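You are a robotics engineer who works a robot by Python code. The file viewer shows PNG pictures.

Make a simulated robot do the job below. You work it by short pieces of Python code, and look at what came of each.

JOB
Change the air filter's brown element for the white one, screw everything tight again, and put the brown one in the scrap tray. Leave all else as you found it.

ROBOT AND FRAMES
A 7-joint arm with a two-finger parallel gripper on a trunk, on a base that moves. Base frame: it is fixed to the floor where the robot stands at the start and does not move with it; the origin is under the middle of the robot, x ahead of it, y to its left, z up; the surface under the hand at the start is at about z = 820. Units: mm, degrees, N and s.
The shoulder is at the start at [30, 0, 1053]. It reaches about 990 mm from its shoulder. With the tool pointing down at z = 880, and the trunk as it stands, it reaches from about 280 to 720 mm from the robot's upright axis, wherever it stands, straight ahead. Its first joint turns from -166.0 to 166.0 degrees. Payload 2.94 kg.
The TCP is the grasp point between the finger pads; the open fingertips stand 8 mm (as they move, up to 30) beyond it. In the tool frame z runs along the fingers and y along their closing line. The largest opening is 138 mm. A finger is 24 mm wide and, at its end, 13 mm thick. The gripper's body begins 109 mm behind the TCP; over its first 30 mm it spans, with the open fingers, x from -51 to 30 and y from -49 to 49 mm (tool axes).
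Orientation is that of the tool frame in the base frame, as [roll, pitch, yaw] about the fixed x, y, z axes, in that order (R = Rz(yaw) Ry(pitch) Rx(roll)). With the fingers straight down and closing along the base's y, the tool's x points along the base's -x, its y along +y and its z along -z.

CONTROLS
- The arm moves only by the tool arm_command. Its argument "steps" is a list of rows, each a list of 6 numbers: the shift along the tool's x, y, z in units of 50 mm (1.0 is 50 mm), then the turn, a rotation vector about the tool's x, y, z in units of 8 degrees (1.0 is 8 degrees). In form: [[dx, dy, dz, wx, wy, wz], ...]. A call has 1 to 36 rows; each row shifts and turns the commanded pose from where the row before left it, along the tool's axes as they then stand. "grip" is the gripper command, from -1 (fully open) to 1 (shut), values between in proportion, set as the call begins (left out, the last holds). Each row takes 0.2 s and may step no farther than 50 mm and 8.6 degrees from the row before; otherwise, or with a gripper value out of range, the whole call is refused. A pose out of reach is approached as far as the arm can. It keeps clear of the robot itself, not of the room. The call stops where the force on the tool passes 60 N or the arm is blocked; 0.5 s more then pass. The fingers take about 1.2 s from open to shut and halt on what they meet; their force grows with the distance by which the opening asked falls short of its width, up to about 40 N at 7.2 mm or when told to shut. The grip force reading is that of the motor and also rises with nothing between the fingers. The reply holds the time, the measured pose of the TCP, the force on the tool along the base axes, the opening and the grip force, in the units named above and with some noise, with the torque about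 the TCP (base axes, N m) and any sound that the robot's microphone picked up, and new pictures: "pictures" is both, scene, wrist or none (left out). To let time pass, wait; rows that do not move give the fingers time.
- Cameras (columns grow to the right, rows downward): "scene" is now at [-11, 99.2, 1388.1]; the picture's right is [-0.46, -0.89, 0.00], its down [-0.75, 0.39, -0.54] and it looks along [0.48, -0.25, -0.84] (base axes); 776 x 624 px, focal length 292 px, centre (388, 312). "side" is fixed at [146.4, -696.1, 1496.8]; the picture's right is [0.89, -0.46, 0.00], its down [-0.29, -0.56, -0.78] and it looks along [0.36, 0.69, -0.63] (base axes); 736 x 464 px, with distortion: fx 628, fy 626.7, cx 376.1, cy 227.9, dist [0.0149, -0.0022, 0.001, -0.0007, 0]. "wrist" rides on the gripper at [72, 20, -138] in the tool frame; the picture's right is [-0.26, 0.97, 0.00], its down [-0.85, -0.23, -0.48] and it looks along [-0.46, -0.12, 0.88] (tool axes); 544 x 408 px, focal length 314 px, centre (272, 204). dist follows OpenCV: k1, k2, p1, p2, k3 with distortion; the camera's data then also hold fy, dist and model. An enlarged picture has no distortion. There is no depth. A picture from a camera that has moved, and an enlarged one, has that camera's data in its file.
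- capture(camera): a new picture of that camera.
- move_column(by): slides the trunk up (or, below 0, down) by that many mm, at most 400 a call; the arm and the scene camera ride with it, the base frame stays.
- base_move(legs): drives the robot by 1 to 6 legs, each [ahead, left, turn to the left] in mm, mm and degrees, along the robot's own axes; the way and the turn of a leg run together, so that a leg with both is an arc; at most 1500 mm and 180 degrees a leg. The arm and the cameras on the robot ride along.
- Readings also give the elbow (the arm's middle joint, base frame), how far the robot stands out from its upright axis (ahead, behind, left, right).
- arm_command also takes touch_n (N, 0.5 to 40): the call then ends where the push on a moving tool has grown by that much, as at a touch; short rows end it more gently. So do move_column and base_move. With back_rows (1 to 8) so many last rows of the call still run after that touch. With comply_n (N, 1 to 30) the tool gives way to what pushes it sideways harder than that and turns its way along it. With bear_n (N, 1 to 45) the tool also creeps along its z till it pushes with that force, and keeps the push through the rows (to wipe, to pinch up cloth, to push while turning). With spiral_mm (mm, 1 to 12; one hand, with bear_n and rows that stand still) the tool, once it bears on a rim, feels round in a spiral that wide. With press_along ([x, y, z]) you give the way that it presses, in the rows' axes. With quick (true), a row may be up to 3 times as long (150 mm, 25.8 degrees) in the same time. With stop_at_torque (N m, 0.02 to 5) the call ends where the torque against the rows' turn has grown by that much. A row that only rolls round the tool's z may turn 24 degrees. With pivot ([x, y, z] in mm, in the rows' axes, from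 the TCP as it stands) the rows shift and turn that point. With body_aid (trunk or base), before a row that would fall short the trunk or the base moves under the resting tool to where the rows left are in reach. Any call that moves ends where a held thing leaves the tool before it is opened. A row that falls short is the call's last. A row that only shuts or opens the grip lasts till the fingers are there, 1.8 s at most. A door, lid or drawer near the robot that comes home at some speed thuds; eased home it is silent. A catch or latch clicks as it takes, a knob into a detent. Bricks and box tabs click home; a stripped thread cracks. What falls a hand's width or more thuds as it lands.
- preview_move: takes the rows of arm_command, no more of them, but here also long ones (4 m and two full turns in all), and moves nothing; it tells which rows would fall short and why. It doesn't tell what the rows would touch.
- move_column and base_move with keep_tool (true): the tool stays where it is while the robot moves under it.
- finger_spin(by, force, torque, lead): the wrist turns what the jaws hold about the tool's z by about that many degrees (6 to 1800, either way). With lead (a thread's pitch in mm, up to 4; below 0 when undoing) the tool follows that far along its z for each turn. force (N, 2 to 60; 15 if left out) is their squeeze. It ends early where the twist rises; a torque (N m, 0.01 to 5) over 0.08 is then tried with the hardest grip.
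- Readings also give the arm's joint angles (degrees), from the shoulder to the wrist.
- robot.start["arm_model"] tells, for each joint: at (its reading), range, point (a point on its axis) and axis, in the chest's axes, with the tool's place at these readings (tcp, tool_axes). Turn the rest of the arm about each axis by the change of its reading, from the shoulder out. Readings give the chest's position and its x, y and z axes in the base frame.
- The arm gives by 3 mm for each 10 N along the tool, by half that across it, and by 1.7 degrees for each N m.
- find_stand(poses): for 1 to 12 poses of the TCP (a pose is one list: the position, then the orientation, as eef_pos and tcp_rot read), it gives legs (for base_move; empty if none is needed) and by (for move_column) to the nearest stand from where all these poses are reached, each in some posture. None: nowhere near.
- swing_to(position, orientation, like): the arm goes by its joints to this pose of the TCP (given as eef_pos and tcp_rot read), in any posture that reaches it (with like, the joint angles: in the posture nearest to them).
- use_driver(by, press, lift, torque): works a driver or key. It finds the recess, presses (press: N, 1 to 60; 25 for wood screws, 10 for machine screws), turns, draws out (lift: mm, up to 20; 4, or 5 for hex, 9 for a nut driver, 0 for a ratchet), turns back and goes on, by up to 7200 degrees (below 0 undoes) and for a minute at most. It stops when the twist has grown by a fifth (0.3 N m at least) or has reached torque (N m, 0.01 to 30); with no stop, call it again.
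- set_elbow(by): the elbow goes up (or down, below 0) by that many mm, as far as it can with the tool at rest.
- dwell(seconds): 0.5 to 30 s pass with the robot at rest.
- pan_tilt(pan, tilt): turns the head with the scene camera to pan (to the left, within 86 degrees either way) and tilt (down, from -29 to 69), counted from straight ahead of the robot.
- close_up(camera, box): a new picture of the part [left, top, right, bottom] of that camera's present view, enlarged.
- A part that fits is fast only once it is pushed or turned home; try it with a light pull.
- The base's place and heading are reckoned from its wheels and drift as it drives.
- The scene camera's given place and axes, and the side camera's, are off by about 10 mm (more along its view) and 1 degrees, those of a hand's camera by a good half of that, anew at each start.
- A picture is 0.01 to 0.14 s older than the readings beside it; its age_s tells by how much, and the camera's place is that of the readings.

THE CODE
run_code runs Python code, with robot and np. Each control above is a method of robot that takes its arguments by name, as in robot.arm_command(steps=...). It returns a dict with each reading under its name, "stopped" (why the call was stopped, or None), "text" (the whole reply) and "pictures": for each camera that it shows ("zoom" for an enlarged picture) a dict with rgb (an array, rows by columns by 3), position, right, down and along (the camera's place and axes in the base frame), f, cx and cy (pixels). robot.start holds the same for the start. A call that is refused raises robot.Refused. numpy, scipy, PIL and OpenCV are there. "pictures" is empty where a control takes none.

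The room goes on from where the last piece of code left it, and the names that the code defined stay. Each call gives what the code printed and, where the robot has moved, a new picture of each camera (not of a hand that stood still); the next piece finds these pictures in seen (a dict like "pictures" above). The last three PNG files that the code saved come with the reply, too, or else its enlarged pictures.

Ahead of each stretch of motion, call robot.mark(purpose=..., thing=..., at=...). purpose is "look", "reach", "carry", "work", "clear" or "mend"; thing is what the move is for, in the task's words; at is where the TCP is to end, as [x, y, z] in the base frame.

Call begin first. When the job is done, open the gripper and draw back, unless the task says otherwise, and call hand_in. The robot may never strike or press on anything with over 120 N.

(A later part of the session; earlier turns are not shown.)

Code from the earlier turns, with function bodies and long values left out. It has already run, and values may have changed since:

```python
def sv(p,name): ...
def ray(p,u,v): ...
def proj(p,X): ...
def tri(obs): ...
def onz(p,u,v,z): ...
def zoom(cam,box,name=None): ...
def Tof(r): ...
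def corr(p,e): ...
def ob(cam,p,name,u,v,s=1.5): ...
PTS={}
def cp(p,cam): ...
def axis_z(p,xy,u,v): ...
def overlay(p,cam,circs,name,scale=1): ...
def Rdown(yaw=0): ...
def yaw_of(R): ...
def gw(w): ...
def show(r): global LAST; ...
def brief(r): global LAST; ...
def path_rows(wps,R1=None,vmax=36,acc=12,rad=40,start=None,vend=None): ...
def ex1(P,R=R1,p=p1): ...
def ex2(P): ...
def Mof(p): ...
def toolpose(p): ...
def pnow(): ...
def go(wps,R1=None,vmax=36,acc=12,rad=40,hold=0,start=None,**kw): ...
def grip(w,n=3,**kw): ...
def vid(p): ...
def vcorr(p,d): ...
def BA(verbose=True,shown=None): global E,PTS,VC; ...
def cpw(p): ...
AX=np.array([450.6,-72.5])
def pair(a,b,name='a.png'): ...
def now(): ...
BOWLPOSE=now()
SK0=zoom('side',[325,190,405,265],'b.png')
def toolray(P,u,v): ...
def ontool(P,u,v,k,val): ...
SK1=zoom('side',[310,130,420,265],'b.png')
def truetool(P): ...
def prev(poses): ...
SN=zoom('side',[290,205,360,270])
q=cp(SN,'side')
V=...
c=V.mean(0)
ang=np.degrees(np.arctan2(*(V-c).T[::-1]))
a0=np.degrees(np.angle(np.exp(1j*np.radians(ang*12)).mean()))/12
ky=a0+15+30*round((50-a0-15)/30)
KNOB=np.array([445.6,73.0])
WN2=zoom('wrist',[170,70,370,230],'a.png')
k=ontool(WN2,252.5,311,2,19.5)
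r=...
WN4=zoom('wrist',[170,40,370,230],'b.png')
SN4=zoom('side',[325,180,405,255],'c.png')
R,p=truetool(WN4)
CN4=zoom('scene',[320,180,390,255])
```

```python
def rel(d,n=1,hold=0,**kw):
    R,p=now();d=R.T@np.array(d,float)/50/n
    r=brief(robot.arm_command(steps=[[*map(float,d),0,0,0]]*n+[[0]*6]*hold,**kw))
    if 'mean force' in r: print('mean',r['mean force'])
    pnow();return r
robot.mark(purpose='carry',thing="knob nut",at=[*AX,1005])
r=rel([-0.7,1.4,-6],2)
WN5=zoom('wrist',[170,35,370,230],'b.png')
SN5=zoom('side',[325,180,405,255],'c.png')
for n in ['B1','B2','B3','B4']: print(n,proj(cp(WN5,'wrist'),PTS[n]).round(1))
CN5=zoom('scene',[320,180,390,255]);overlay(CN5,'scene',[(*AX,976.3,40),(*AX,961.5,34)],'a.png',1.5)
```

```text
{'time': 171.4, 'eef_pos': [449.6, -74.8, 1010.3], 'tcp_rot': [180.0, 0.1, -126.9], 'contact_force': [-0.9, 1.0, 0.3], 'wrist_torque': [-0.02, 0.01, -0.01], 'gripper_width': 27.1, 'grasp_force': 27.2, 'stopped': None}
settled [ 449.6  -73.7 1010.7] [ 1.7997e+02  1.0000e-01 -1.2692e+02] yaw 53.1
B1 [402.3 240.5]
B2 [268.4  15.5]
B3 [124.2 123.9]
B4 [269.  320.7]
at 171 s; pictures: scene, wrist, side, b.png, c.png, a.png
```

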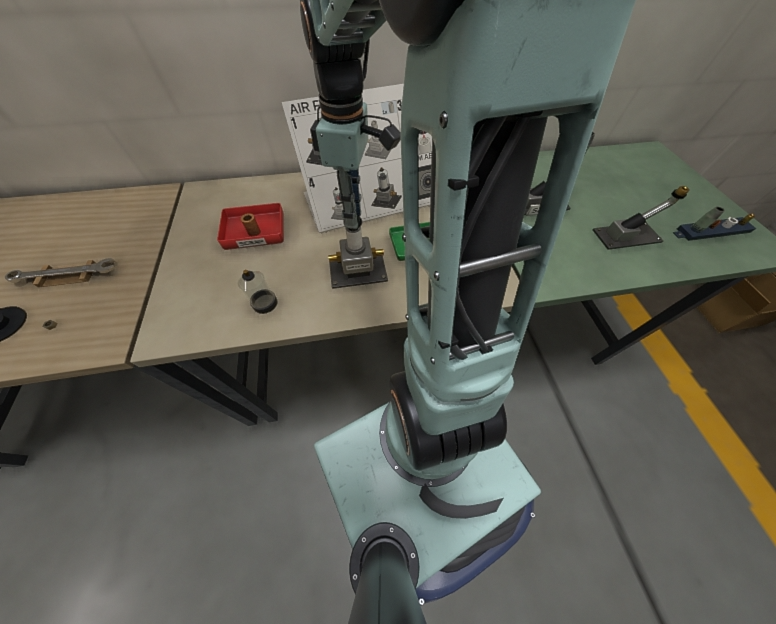

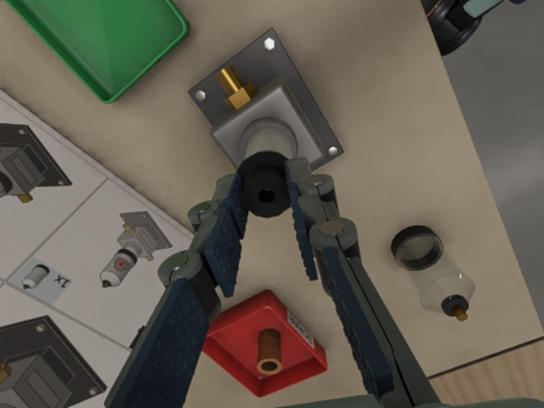

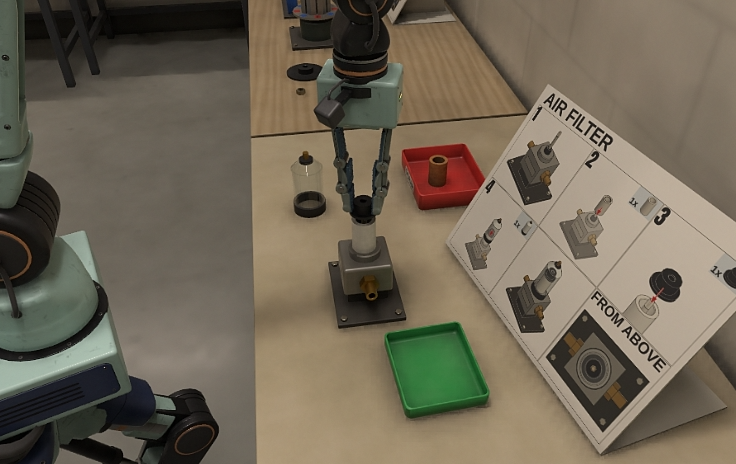

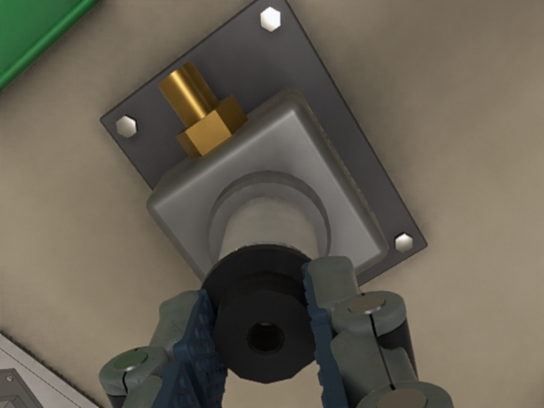

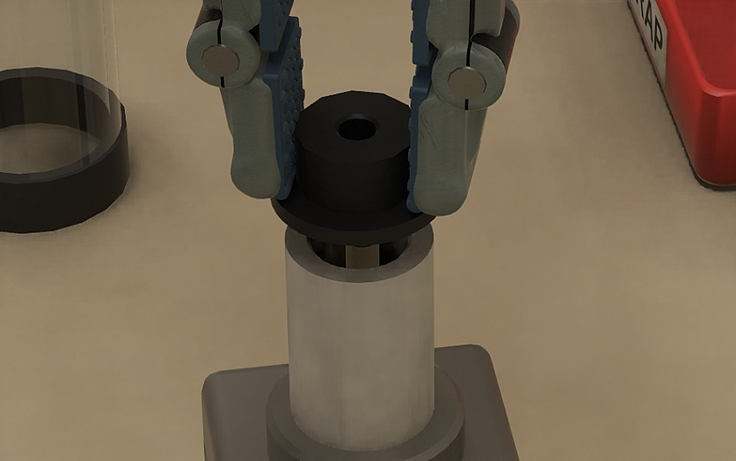

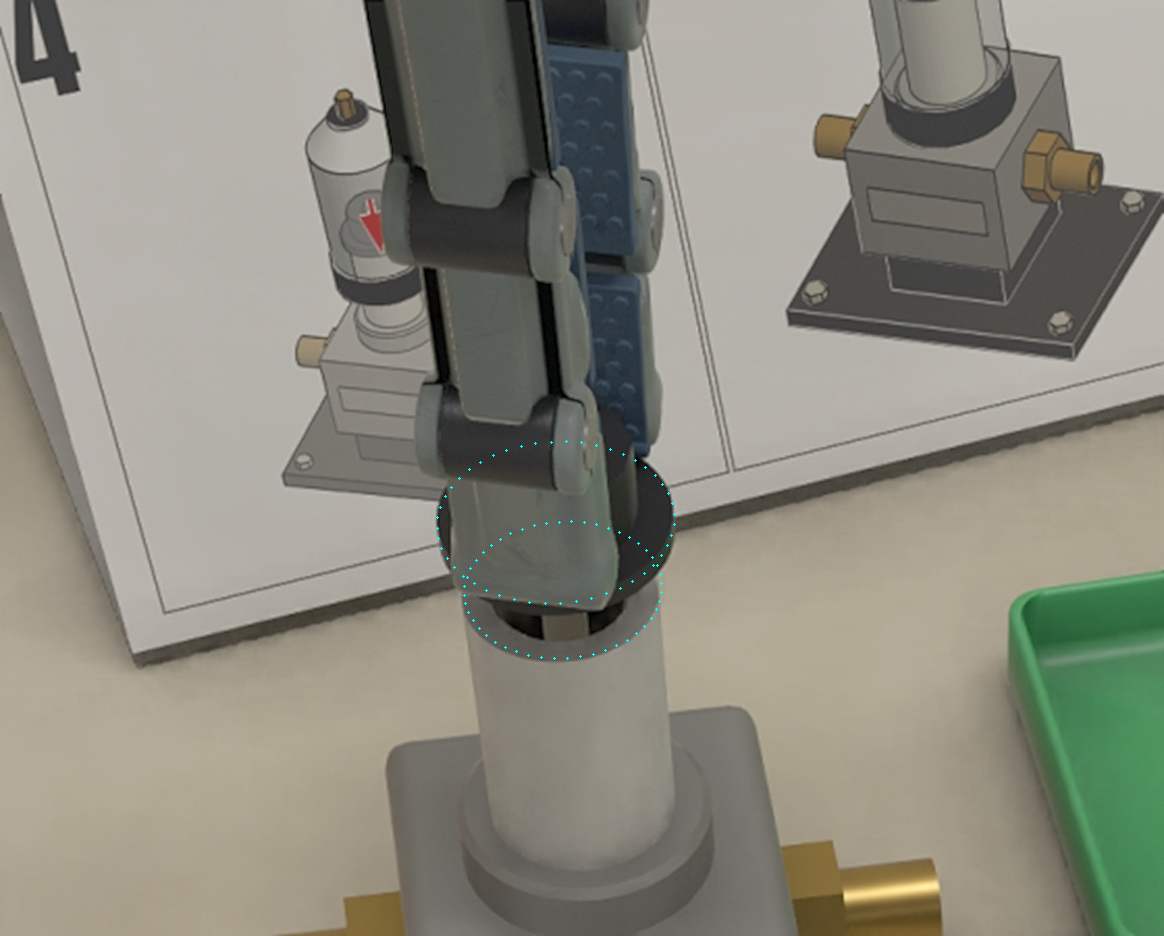

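```python
R,p=now()
rows=[[*map(float,R.T@np.array([0.7,-0.3,-0.7])/50),0,0,0]]+[[*map(float,R.T@np.array([0,0,-1.5])/50),0,0,0]]*9
robot.mark(purpose='carry',thing="knob nut",at=[*AX,1002.5])
r=brief(robot.arm_command(steps=rows,touch_n=5));pnow()
SN6=zoom('side',[325,180,405,255],'c.png')
WN6=zoom('wrist',[170,35,370,230],'b.png')
```

```text
{'time': 173.8, 'eef_pos': [450.3, -74.9, 1002.0], 'tcp_rot': [180.0, 0.1, -126.9], 'contact_force': [0.7, -0.7, -0.1], 'wrist_torque': [0.02, 0.0, 0.01], 'gripper_width': 27.1, 'grasp_force': 27.8, 'stopped': "stopped in row 9: the force on the tool changed by as much as was asked; the commanded pose now lies on the row's line, as far along as the tool got"}
settled [ 450.3  -74.1 1002.6] [-1.7994e+02  7.0000e-02 -1.2691e+02] yaw 53.1
at 174 s; pictures: scene, wrist, side, c.png, b.png
```

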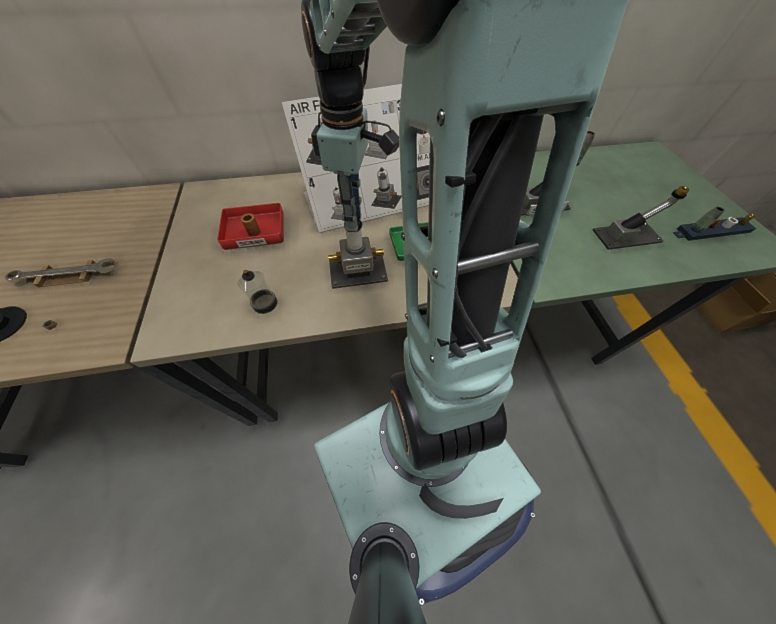

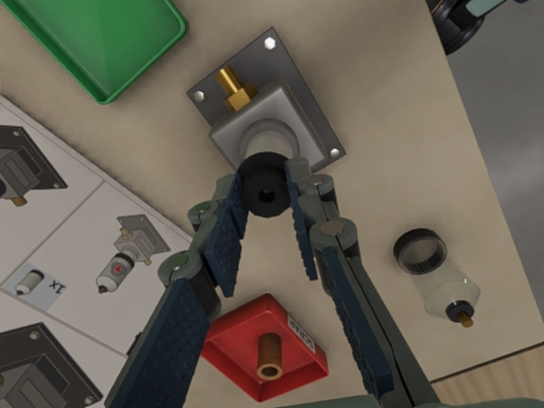

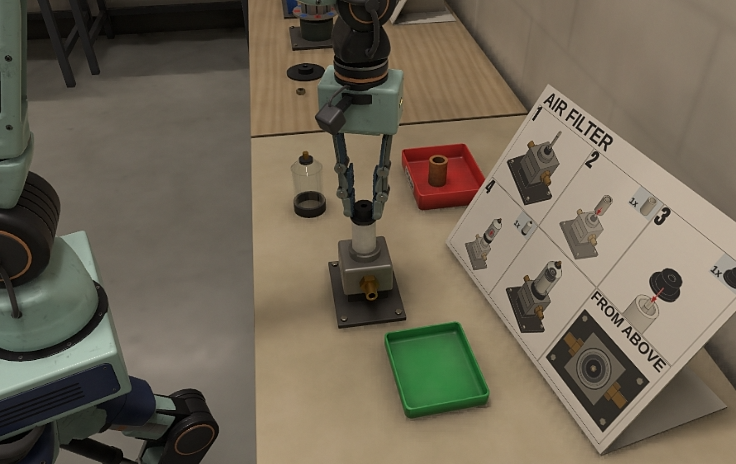

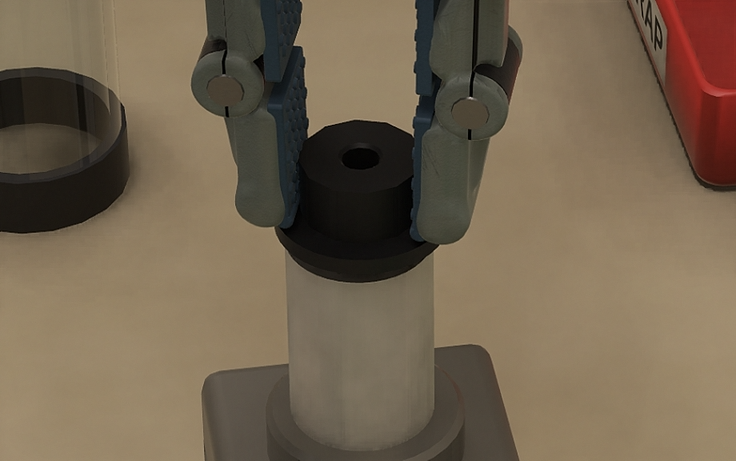

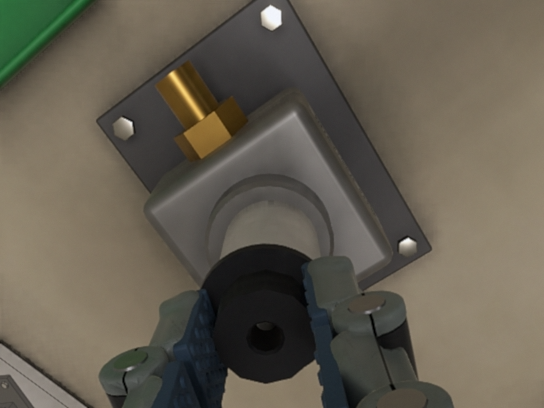

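```python
robot.mark(purpose='work',thing="knob nut",at=[*AX,997])
r=show(robot.finger_spin(by=1800,force=20,torque=0.5,lead=1.25));pnow()
SN7=zoom('side',[325,190,405,265]);pair(SK0,SN7,'a.png')
WN7=zoom('wrist',[170,35,370,230],'b.png')
CN7=zoom('scene',[310,170,400,270],'c.png')
```

```text
time: 228.4
eef_pos: [451.6, -72.6, 997.6]
tcp_rot: [179.8, 0.9, 94.6]
contact_force: [0.6, -0.5, 0.2]
mean force: [0.16, -0.03, -0.09]
wrist_torque: [-0.01, 0.05, 0.0]
gripper_width: 41.1
grasp_force: 0.0
joint angles: [-1.2, 10.7, -11.9, 107.1, 1.6, 62.0, 74.2]
elbow: [129.2, -5.2, 1401.8]
trunk travel left (down, up): [-274.0, 180.0]
robot x, y, heading: [4.0, -1.1, 0.2]
stands out: [500.0, 283.0, 283.0, 283.0]
chest position: [-0.2, 0.1, 1053.9]
chest axes: [[1.0, 0.0, 0.0], [0.0, 1.0, 0.0], [0.0, 0.0, 1.0]]
head pan, tilt: [-27.4, 57.3]
fingers rolled: 1455.0
strokes: 10
stopped: the twist at the wrist rose to the torque asked for
settled [451.  -71.9 997.9] [179.77   0.9   94.58] yaw -85.4
at 228 s; pictures: scene, wrist, side, a.png, b.png, c.png
```

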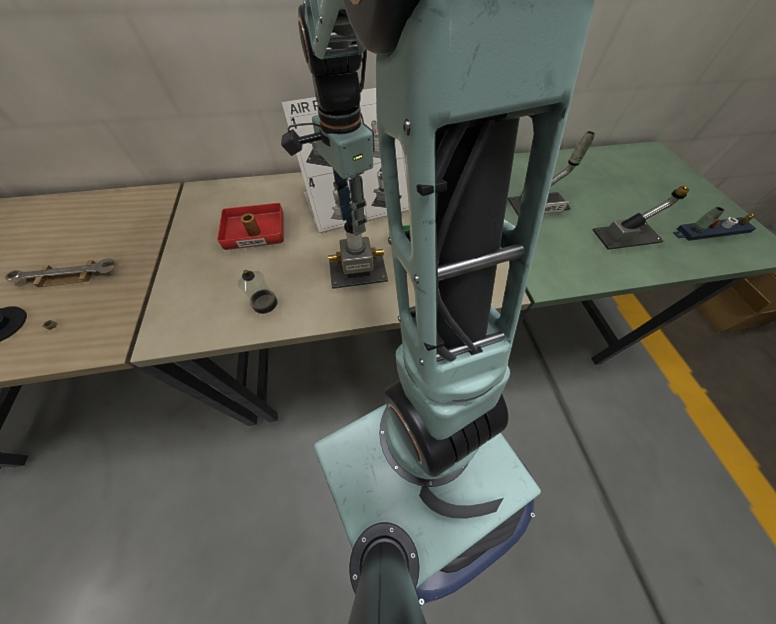

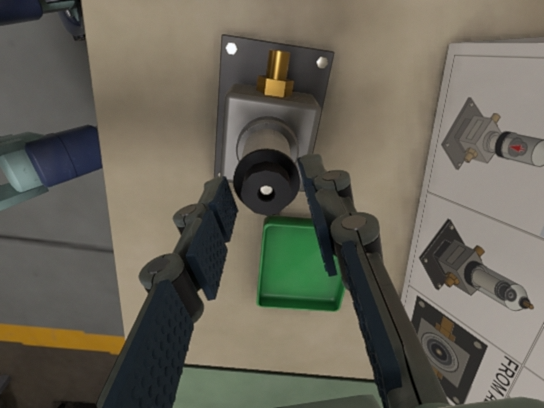

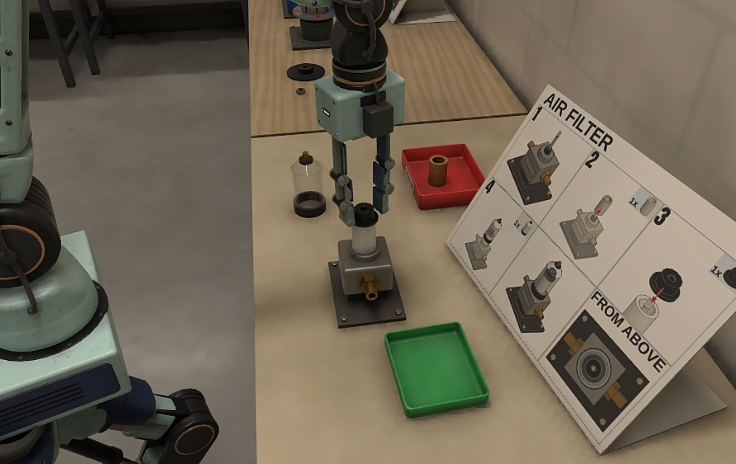

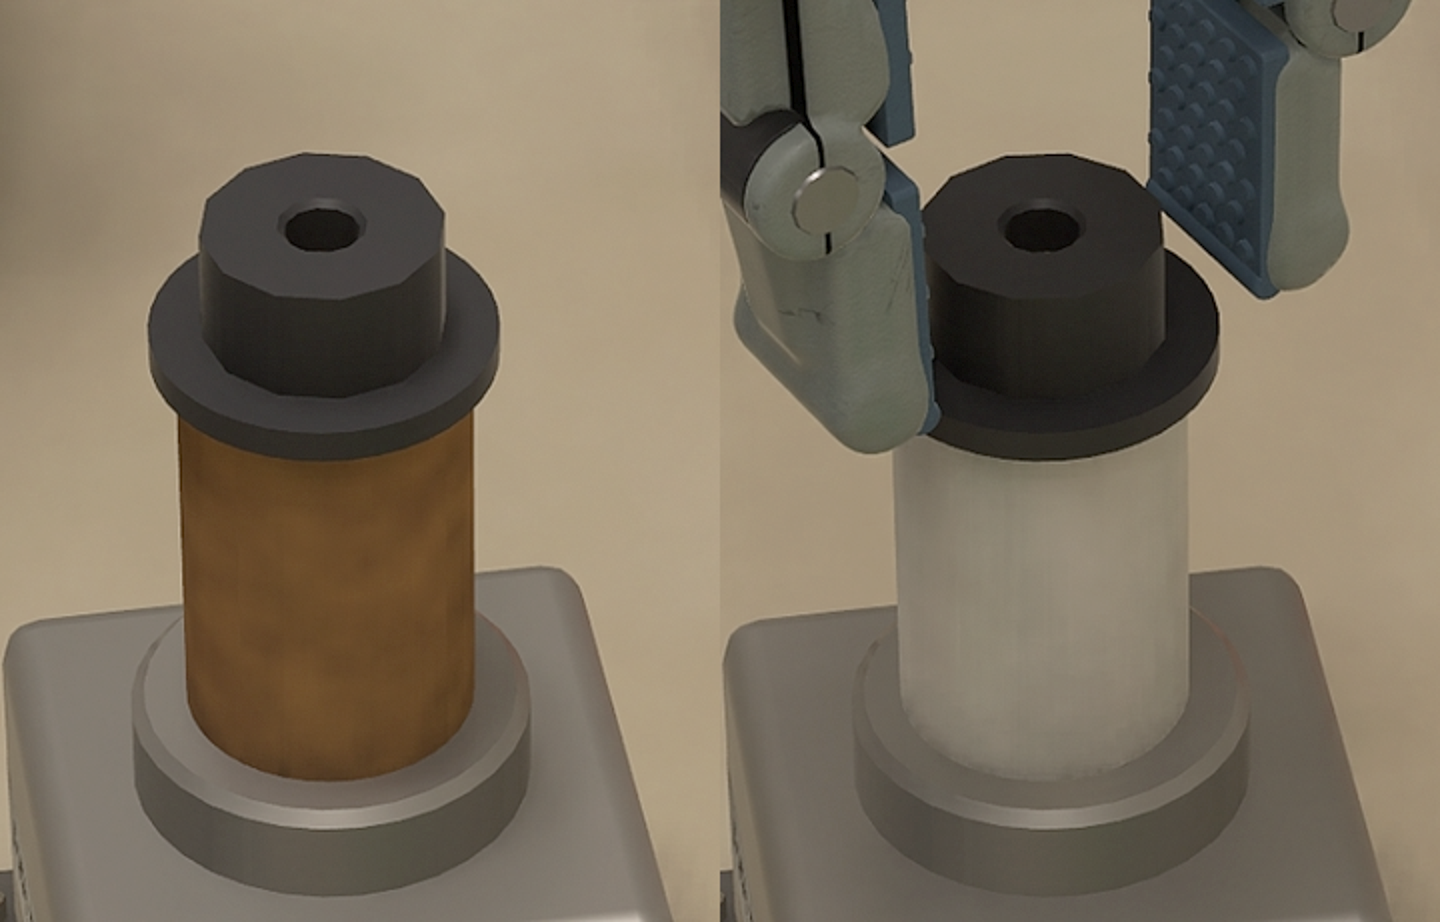

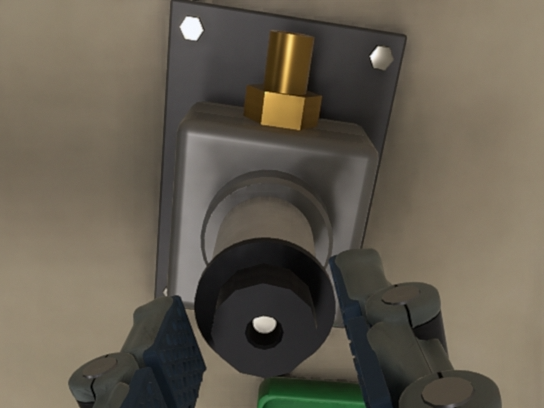

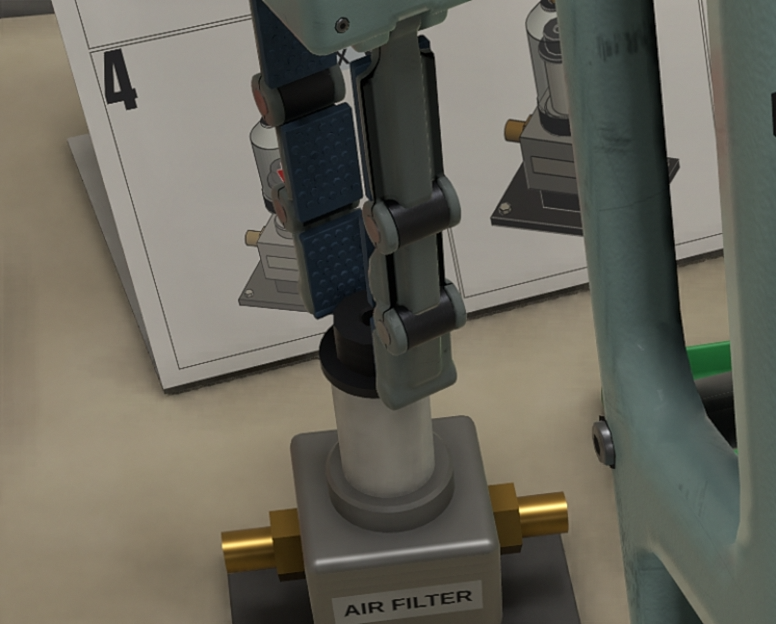

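```python
print(BOWLPOSE[1],onz(cp(SK1,'side'),165,76.5,938.8))
BOWL=np.array([459.6,164.8])
robot.mark(purpose='reach',thing="air filter's bowl",at=[*BOWL,896])
r=go([[*AX,1050],[*BOWL,1030],[*BOWL,896]],Rdown(10),rad=38,acc=10,grip=gw(78),hold=1)
WB2=zoom('wrist',[180,100,370,290],'a.png')
SB3=zoom('side',[265,120,365,230],'b.png')
```

```text
[460.00287061 166.06699075 896.387602  ] [459.3 163.6 938.8]
{'time': 232.1, 'eef_pos': [459.2, 164.6, 897.1], 'tcp_rot': [-179.7, 0.2, -170.0], 'contact_force': [-0.9, -0.4, -0.3], 'wrist_torque': [0.0, 0.02, 0.0], 'gripper_width': 78.1, 'grasp_force': 0.1, 'stopped': None}
settled [458.6 164.9 897.3] [-1.7962e+02  1.2000e-01 -1.6995e+02] yaw 10.0
at 232 s; pictures: scene, wrist, side, a.png, b.png
```

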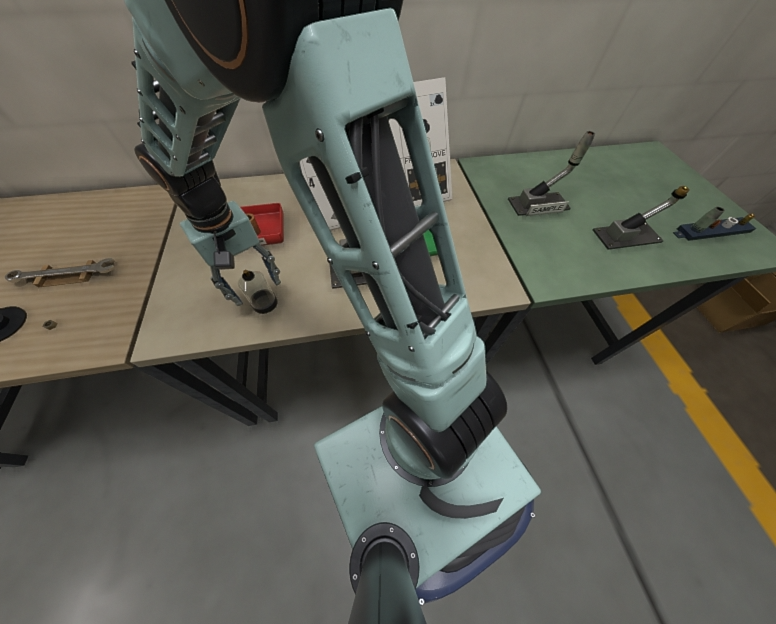

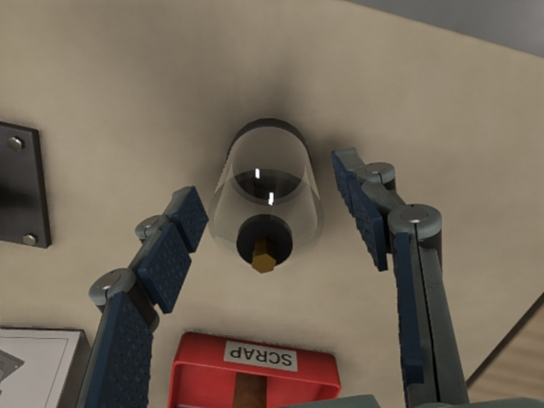

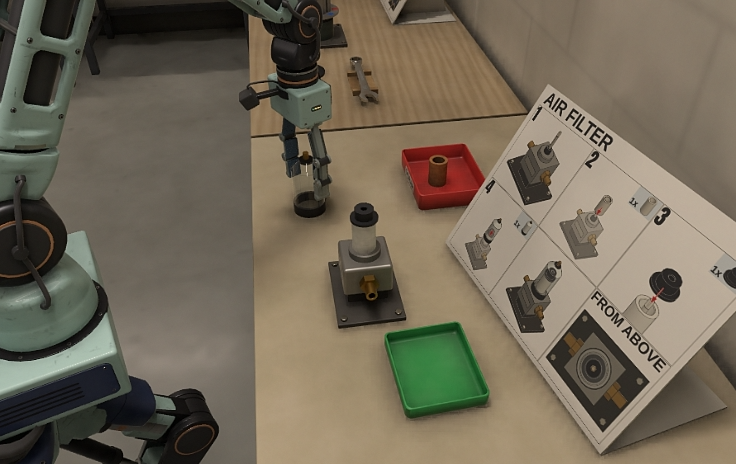

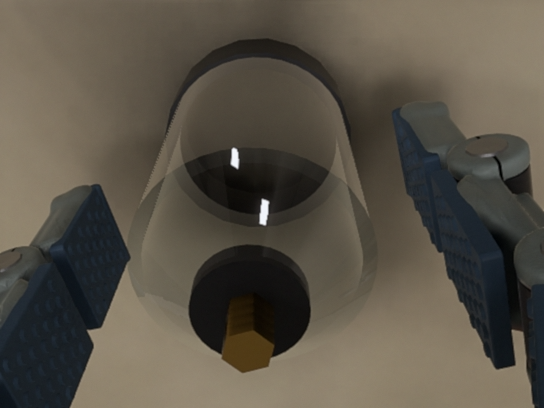

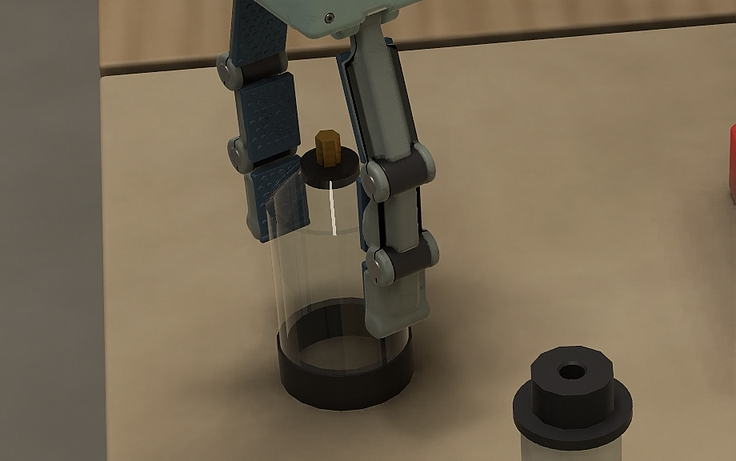

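```python
print(ontool(WB2,247.5,351,2,-41.6))
r=grip(47,1)
if 51<r['gripper_width']<56:
    robot.mark(purpose='carry',thing="air filter's bowl",at=[*AX,1062])
    r=go([[*BOWL,1110],[*AX,1110],[*AX,1062]],Rdown(50),rad=70,acc=9,hold=2)
WB3=zoom('wrist',[180,100,370,290],'a.png')
R,p=now();zb=p[2]-76.6
SB4=zoom('side',[315,140,415,255]);overlay(SB4,'side',[(*AX,zb,57.6),(*AX,zb+18,57.6),(*AX,zb+118.3,10)],'b.png',1.5)
CB4=zoom('scene',[310,160,400,255]);overlay(CB4,'scene',[(*AX,zb,57.6),(*AX,zb+18,57.6)],'c.png',1.5)
```

```text
[  0.38   0.23 -41.6 ]
{'time': 233.5, 'eef_pos': [459.1, 164.7, 897.3], 'tcp_rot': [-179.8, 0.1, -170.0], 'contact_force': [-0.1, 0.1, -0.1], 'wrist_torque': [0.04, 0.09, -0.01], 'gripper_width': 54.6, 'grasp_force': 38.7, 'stopped': None}
mean [-0.21, 0.18, 0.27]
settled [458.4 165.  897.5] [-1.7973e+02  3.0000e-02 -1.6997e+02] yaw 10.0
{'time': 237.4, 'eef_pos': [451.8, -72.3, 1058.8], 'tcp_rot': [179.7, 0.3, -130.0], 'contact_force': [-0.6, 0.1, -0.4], 'wrist_torque': [0.0, 0.01, 0.05], 'gripper_width': 54.6, 'grasp_force': 38.9, 'stopped': None}
mean [0.33, 0.53, -1.06]
settled [ 451.2  -73.  1059. ] [ 179.71    0.22 -130.03] yaw 50.0
at 237 s; pictures: scene, wrist, side, a.png, b.png, c.png
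```

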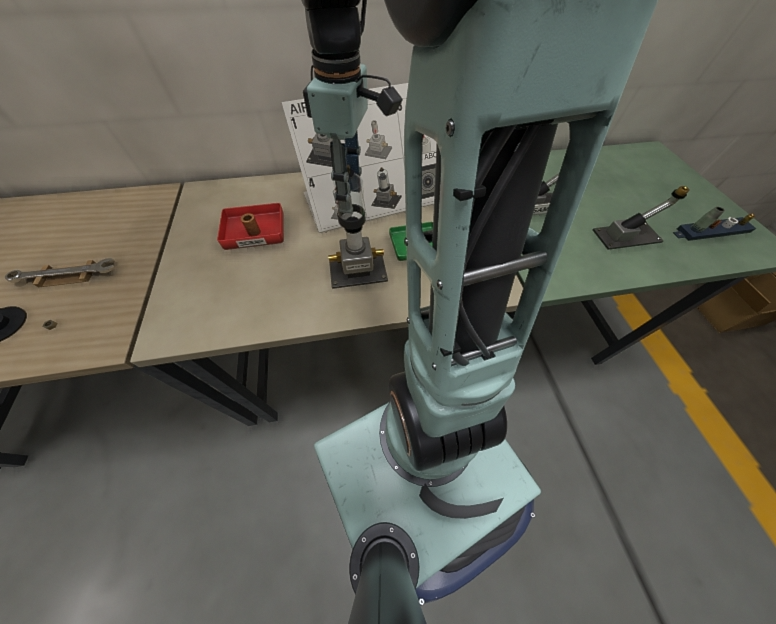

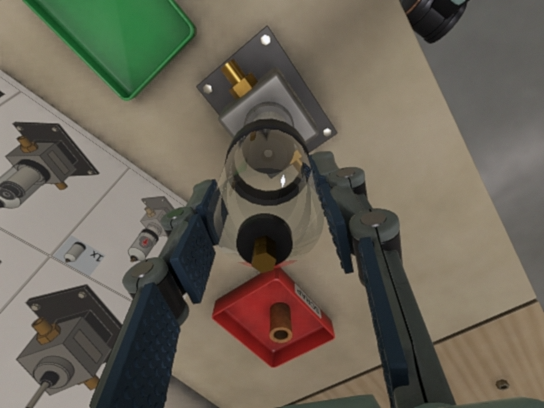

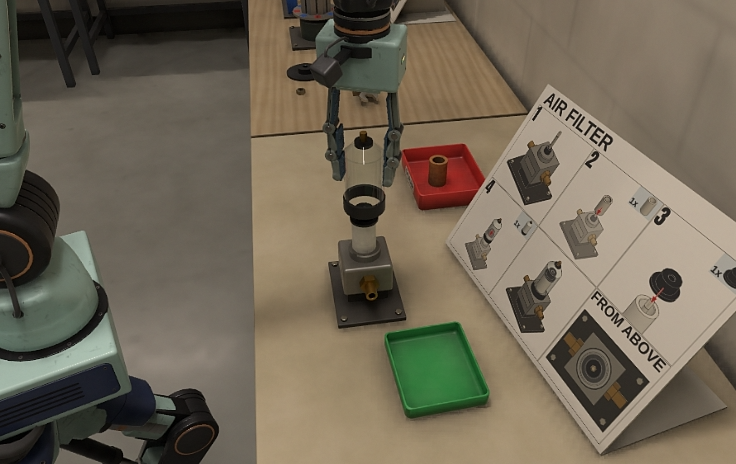

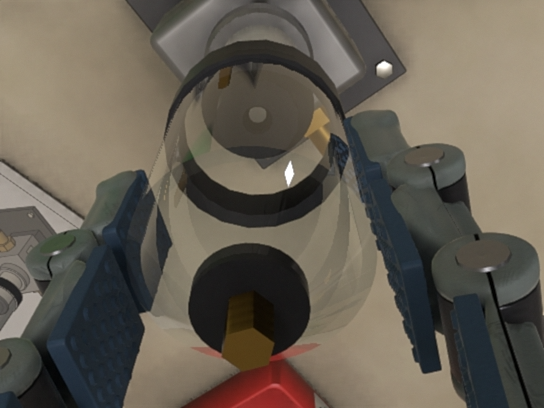

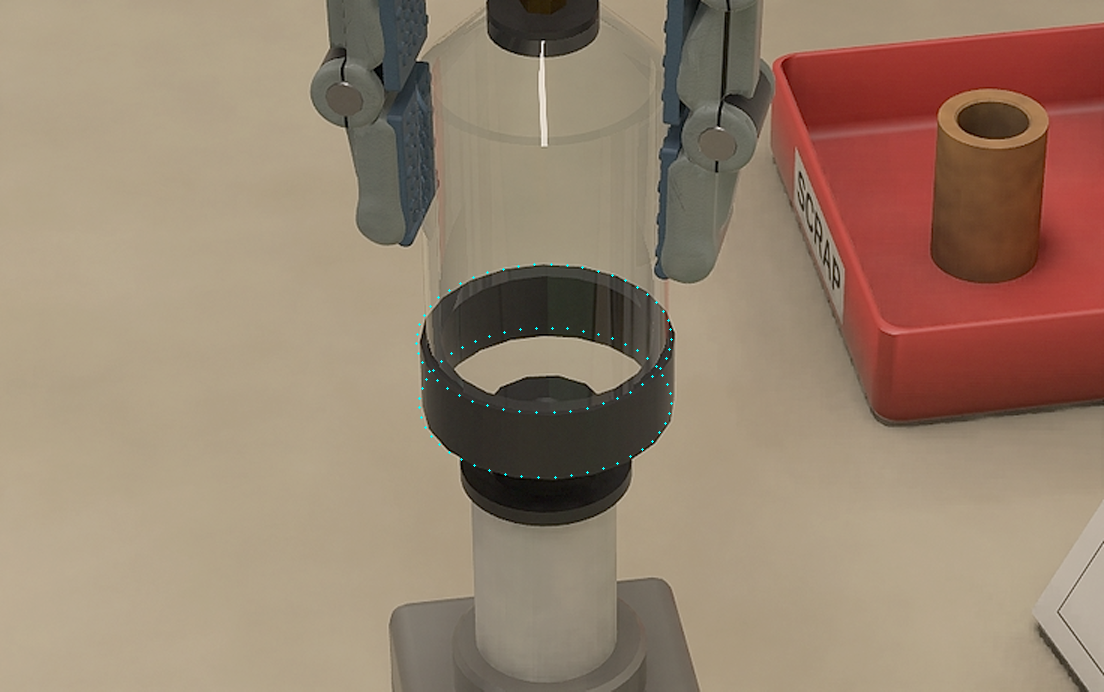

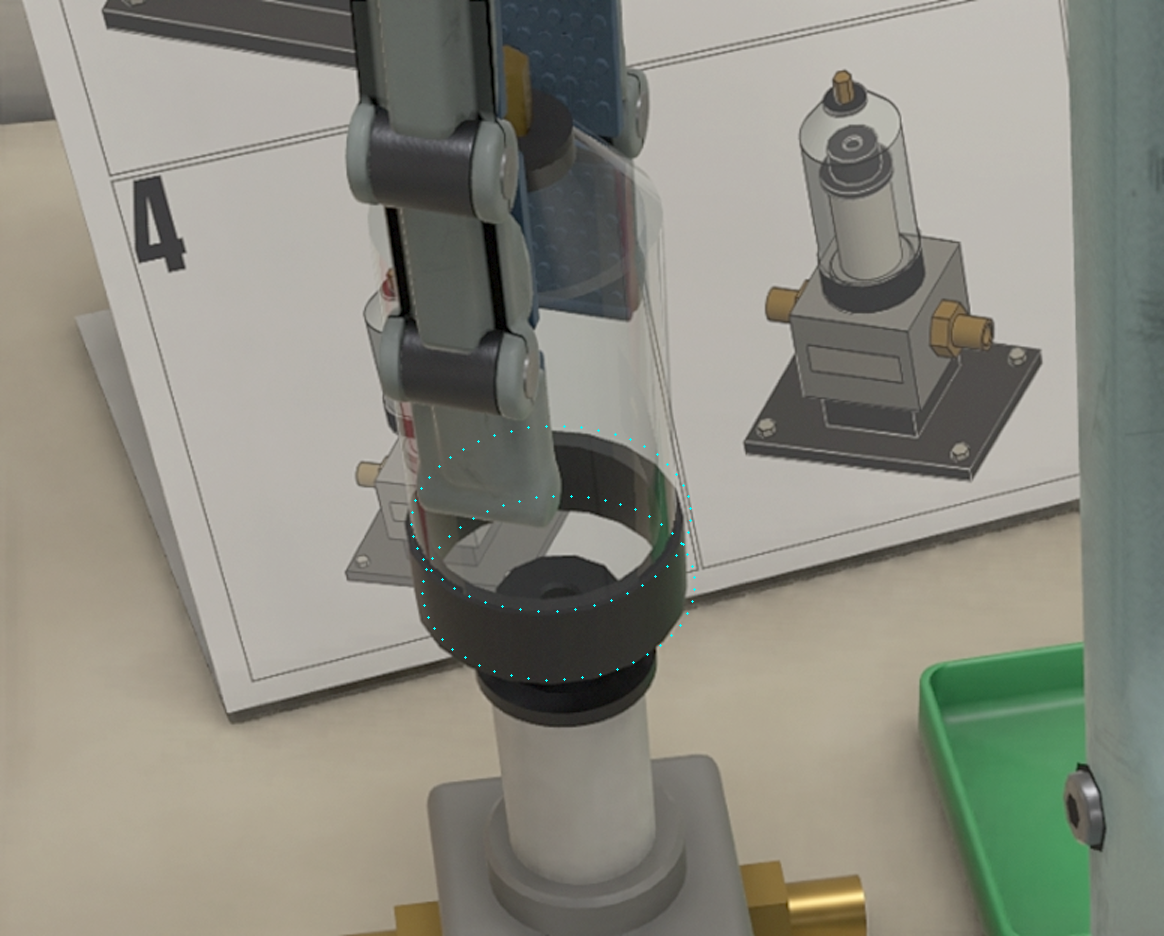

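```python
robot.mark(purpose='carry',thing="air filter's bowl",at=[*AX,985])
r=go([[450.8,-73.0,994]],Rdown(50),vmax=14,acc=7)
R,p=now();zb=p[2]-76.6
SB5=zoom('side',[320,165,410,275]);overlay(SB5,'side',[(*AX,zb,57.6),(*AX,zb+18,57.6),(*AX,zb+118.3,10)],'b.png',2)
CB5=zoom('scene',[315,190,395,270]);overlay(CB5,'scene',[(*AX,zb,57.6),(*AX,zb+18,57.6),(*AX,900,47)],'c.png',1.5)
```

```text
{'time': 239.2, 'eef_pos': [451.9, -73.3, 992.4], 'tcp_rot': [-180.0, 0.3, -130.1], 'contact_force': [0.3, 0.5, -0.4], 'wrist_torque': [-0.03, -0.02, -0.01], 'gripper_width': 54.6, 'grasp_force': 38.9, 'stopped': None}
settled [451.5 -73.4 993.2] [-179.91    0.29 -130.07] yaw 49.9
at 239 s; pictures: scene, wrist, side, b.png, c.png
```

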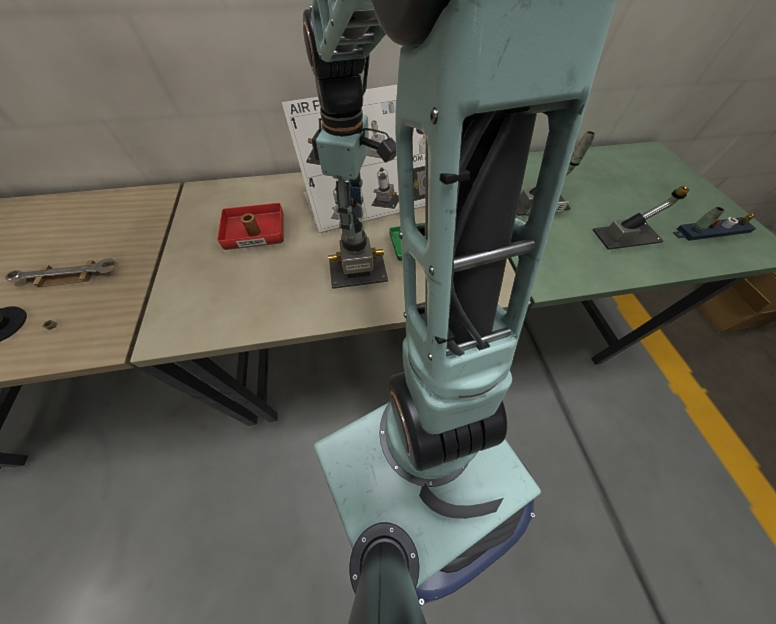

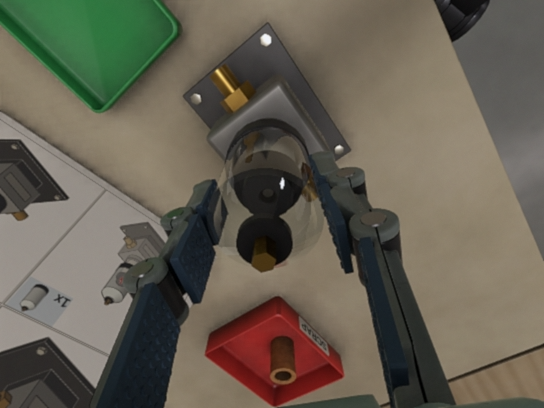

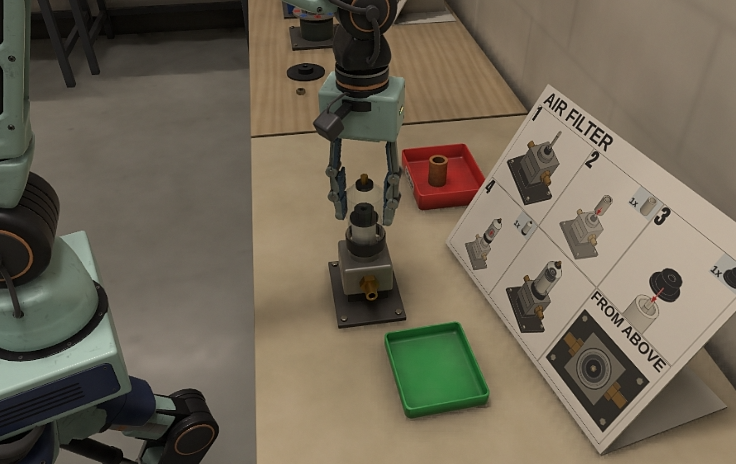

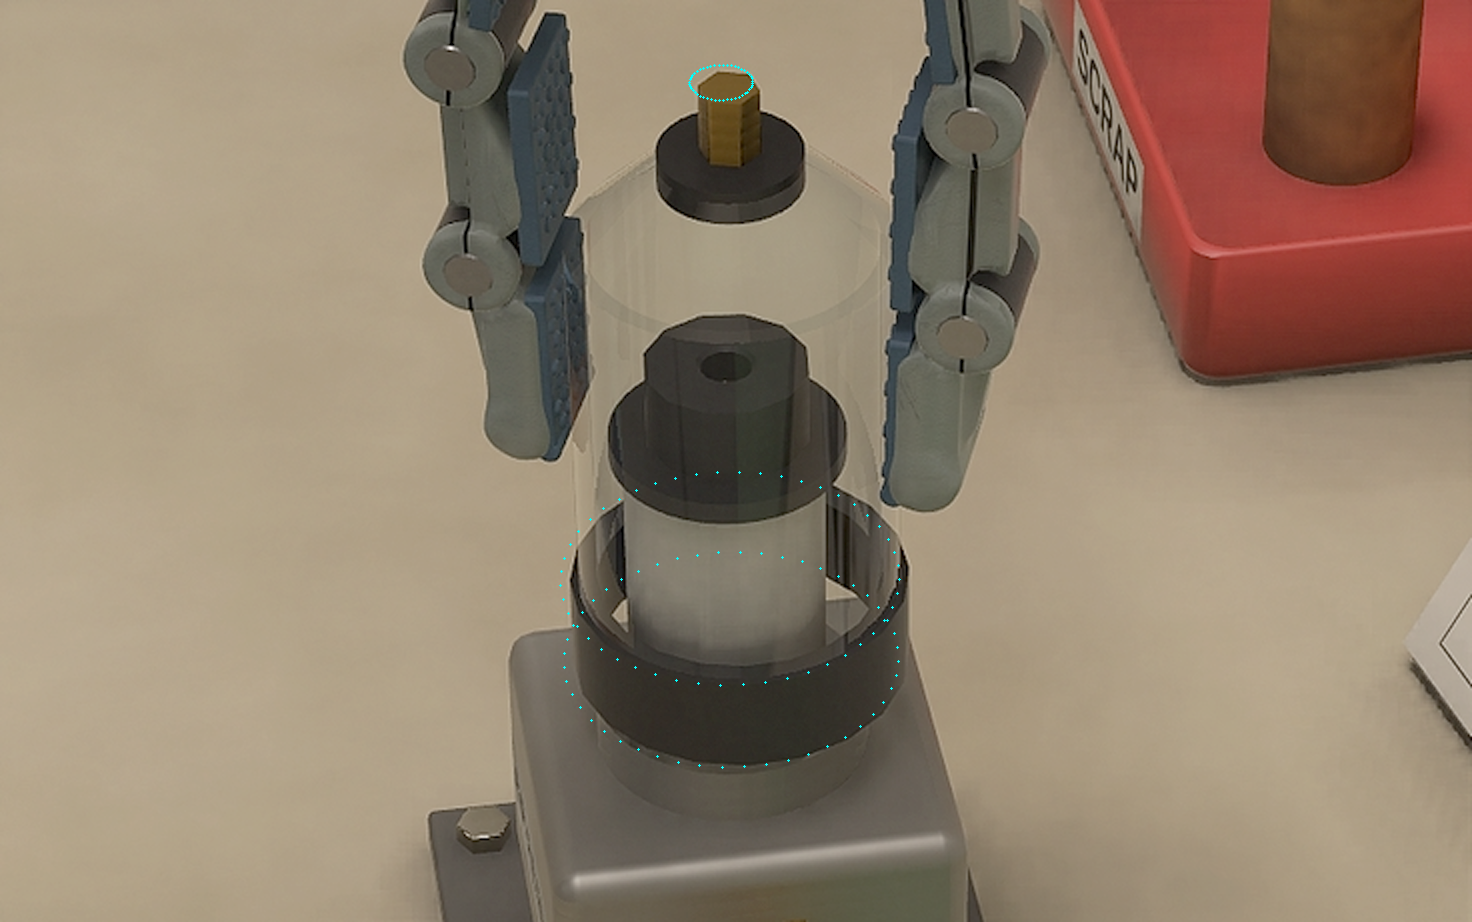

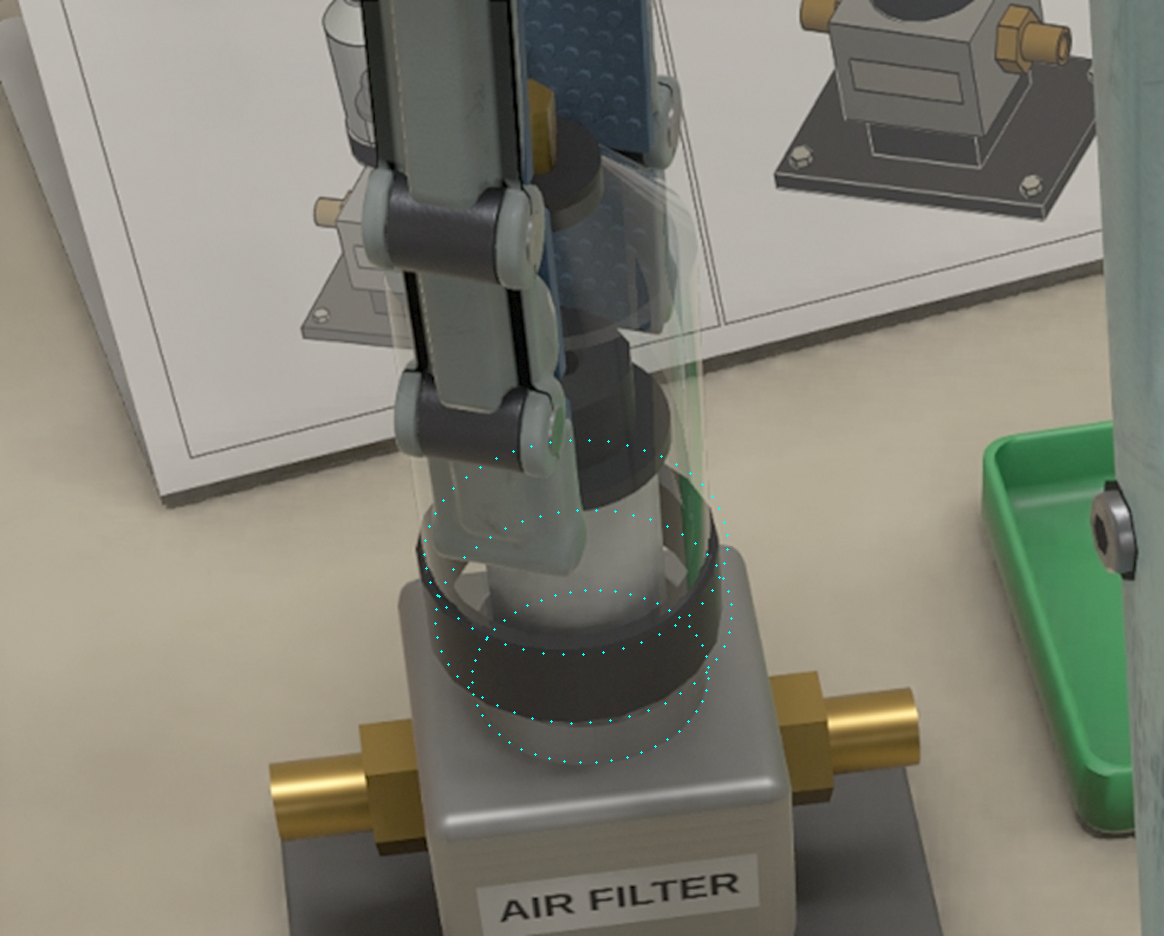

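```python
R,p=now()
rows=[[*map(float,R.T@np.array([-1.4,-0.3,-1.5])/50),0,0,0]]+[[*map(float,R.T@np.array([0,0,-1.5])/50),0,0,0]]*9
robot.mark(purpose='carry',thing="air filter's bowl",at=[*AX,984])
r=brief(robot.arm_command(steps=rows,touch_n=5));R,p=pnow();zb=p[2]-76.6
SB6=zoom('side',[320,165,410,275]);overlay(SB6,'side',[(*AX,zb,57.6),(*AX,zb+18,57.6),(*AX,zb+118.3,10)],'b.png',2)
CB6=zoom('scene',[315,190,395,270]);overlay(CB6,'scene',[(*AX,zb,57.6),(*AX,zb+18,57.6),(*AX,900,47)],'c.png',1.5)
```

```text
{'time': 241.4, 'eef_pos': [451.8, -73.1, 983.0], 'tcp_rot': [179.8, -0.1, -130.1], 'contact_force': [0.8, 3.3, 0.5], 'wrist_torque': [-0.09, 0.02, -0.02], 'gripper_width': 54.6, 'grasp_force': 38.5, 'stopped': "stopped in row 9: the force on the tool changed by as much as was asked; the commanded pose now lies on the row's line, as far along as the tool got"}
settled [450.5 -72.7 983.9] [ 1.7987e+02 -8.0000e-02 -1.3008e+02] yaw 49.9
at 241 s; pictures: scene, wrist, side, b.png, c.png
```

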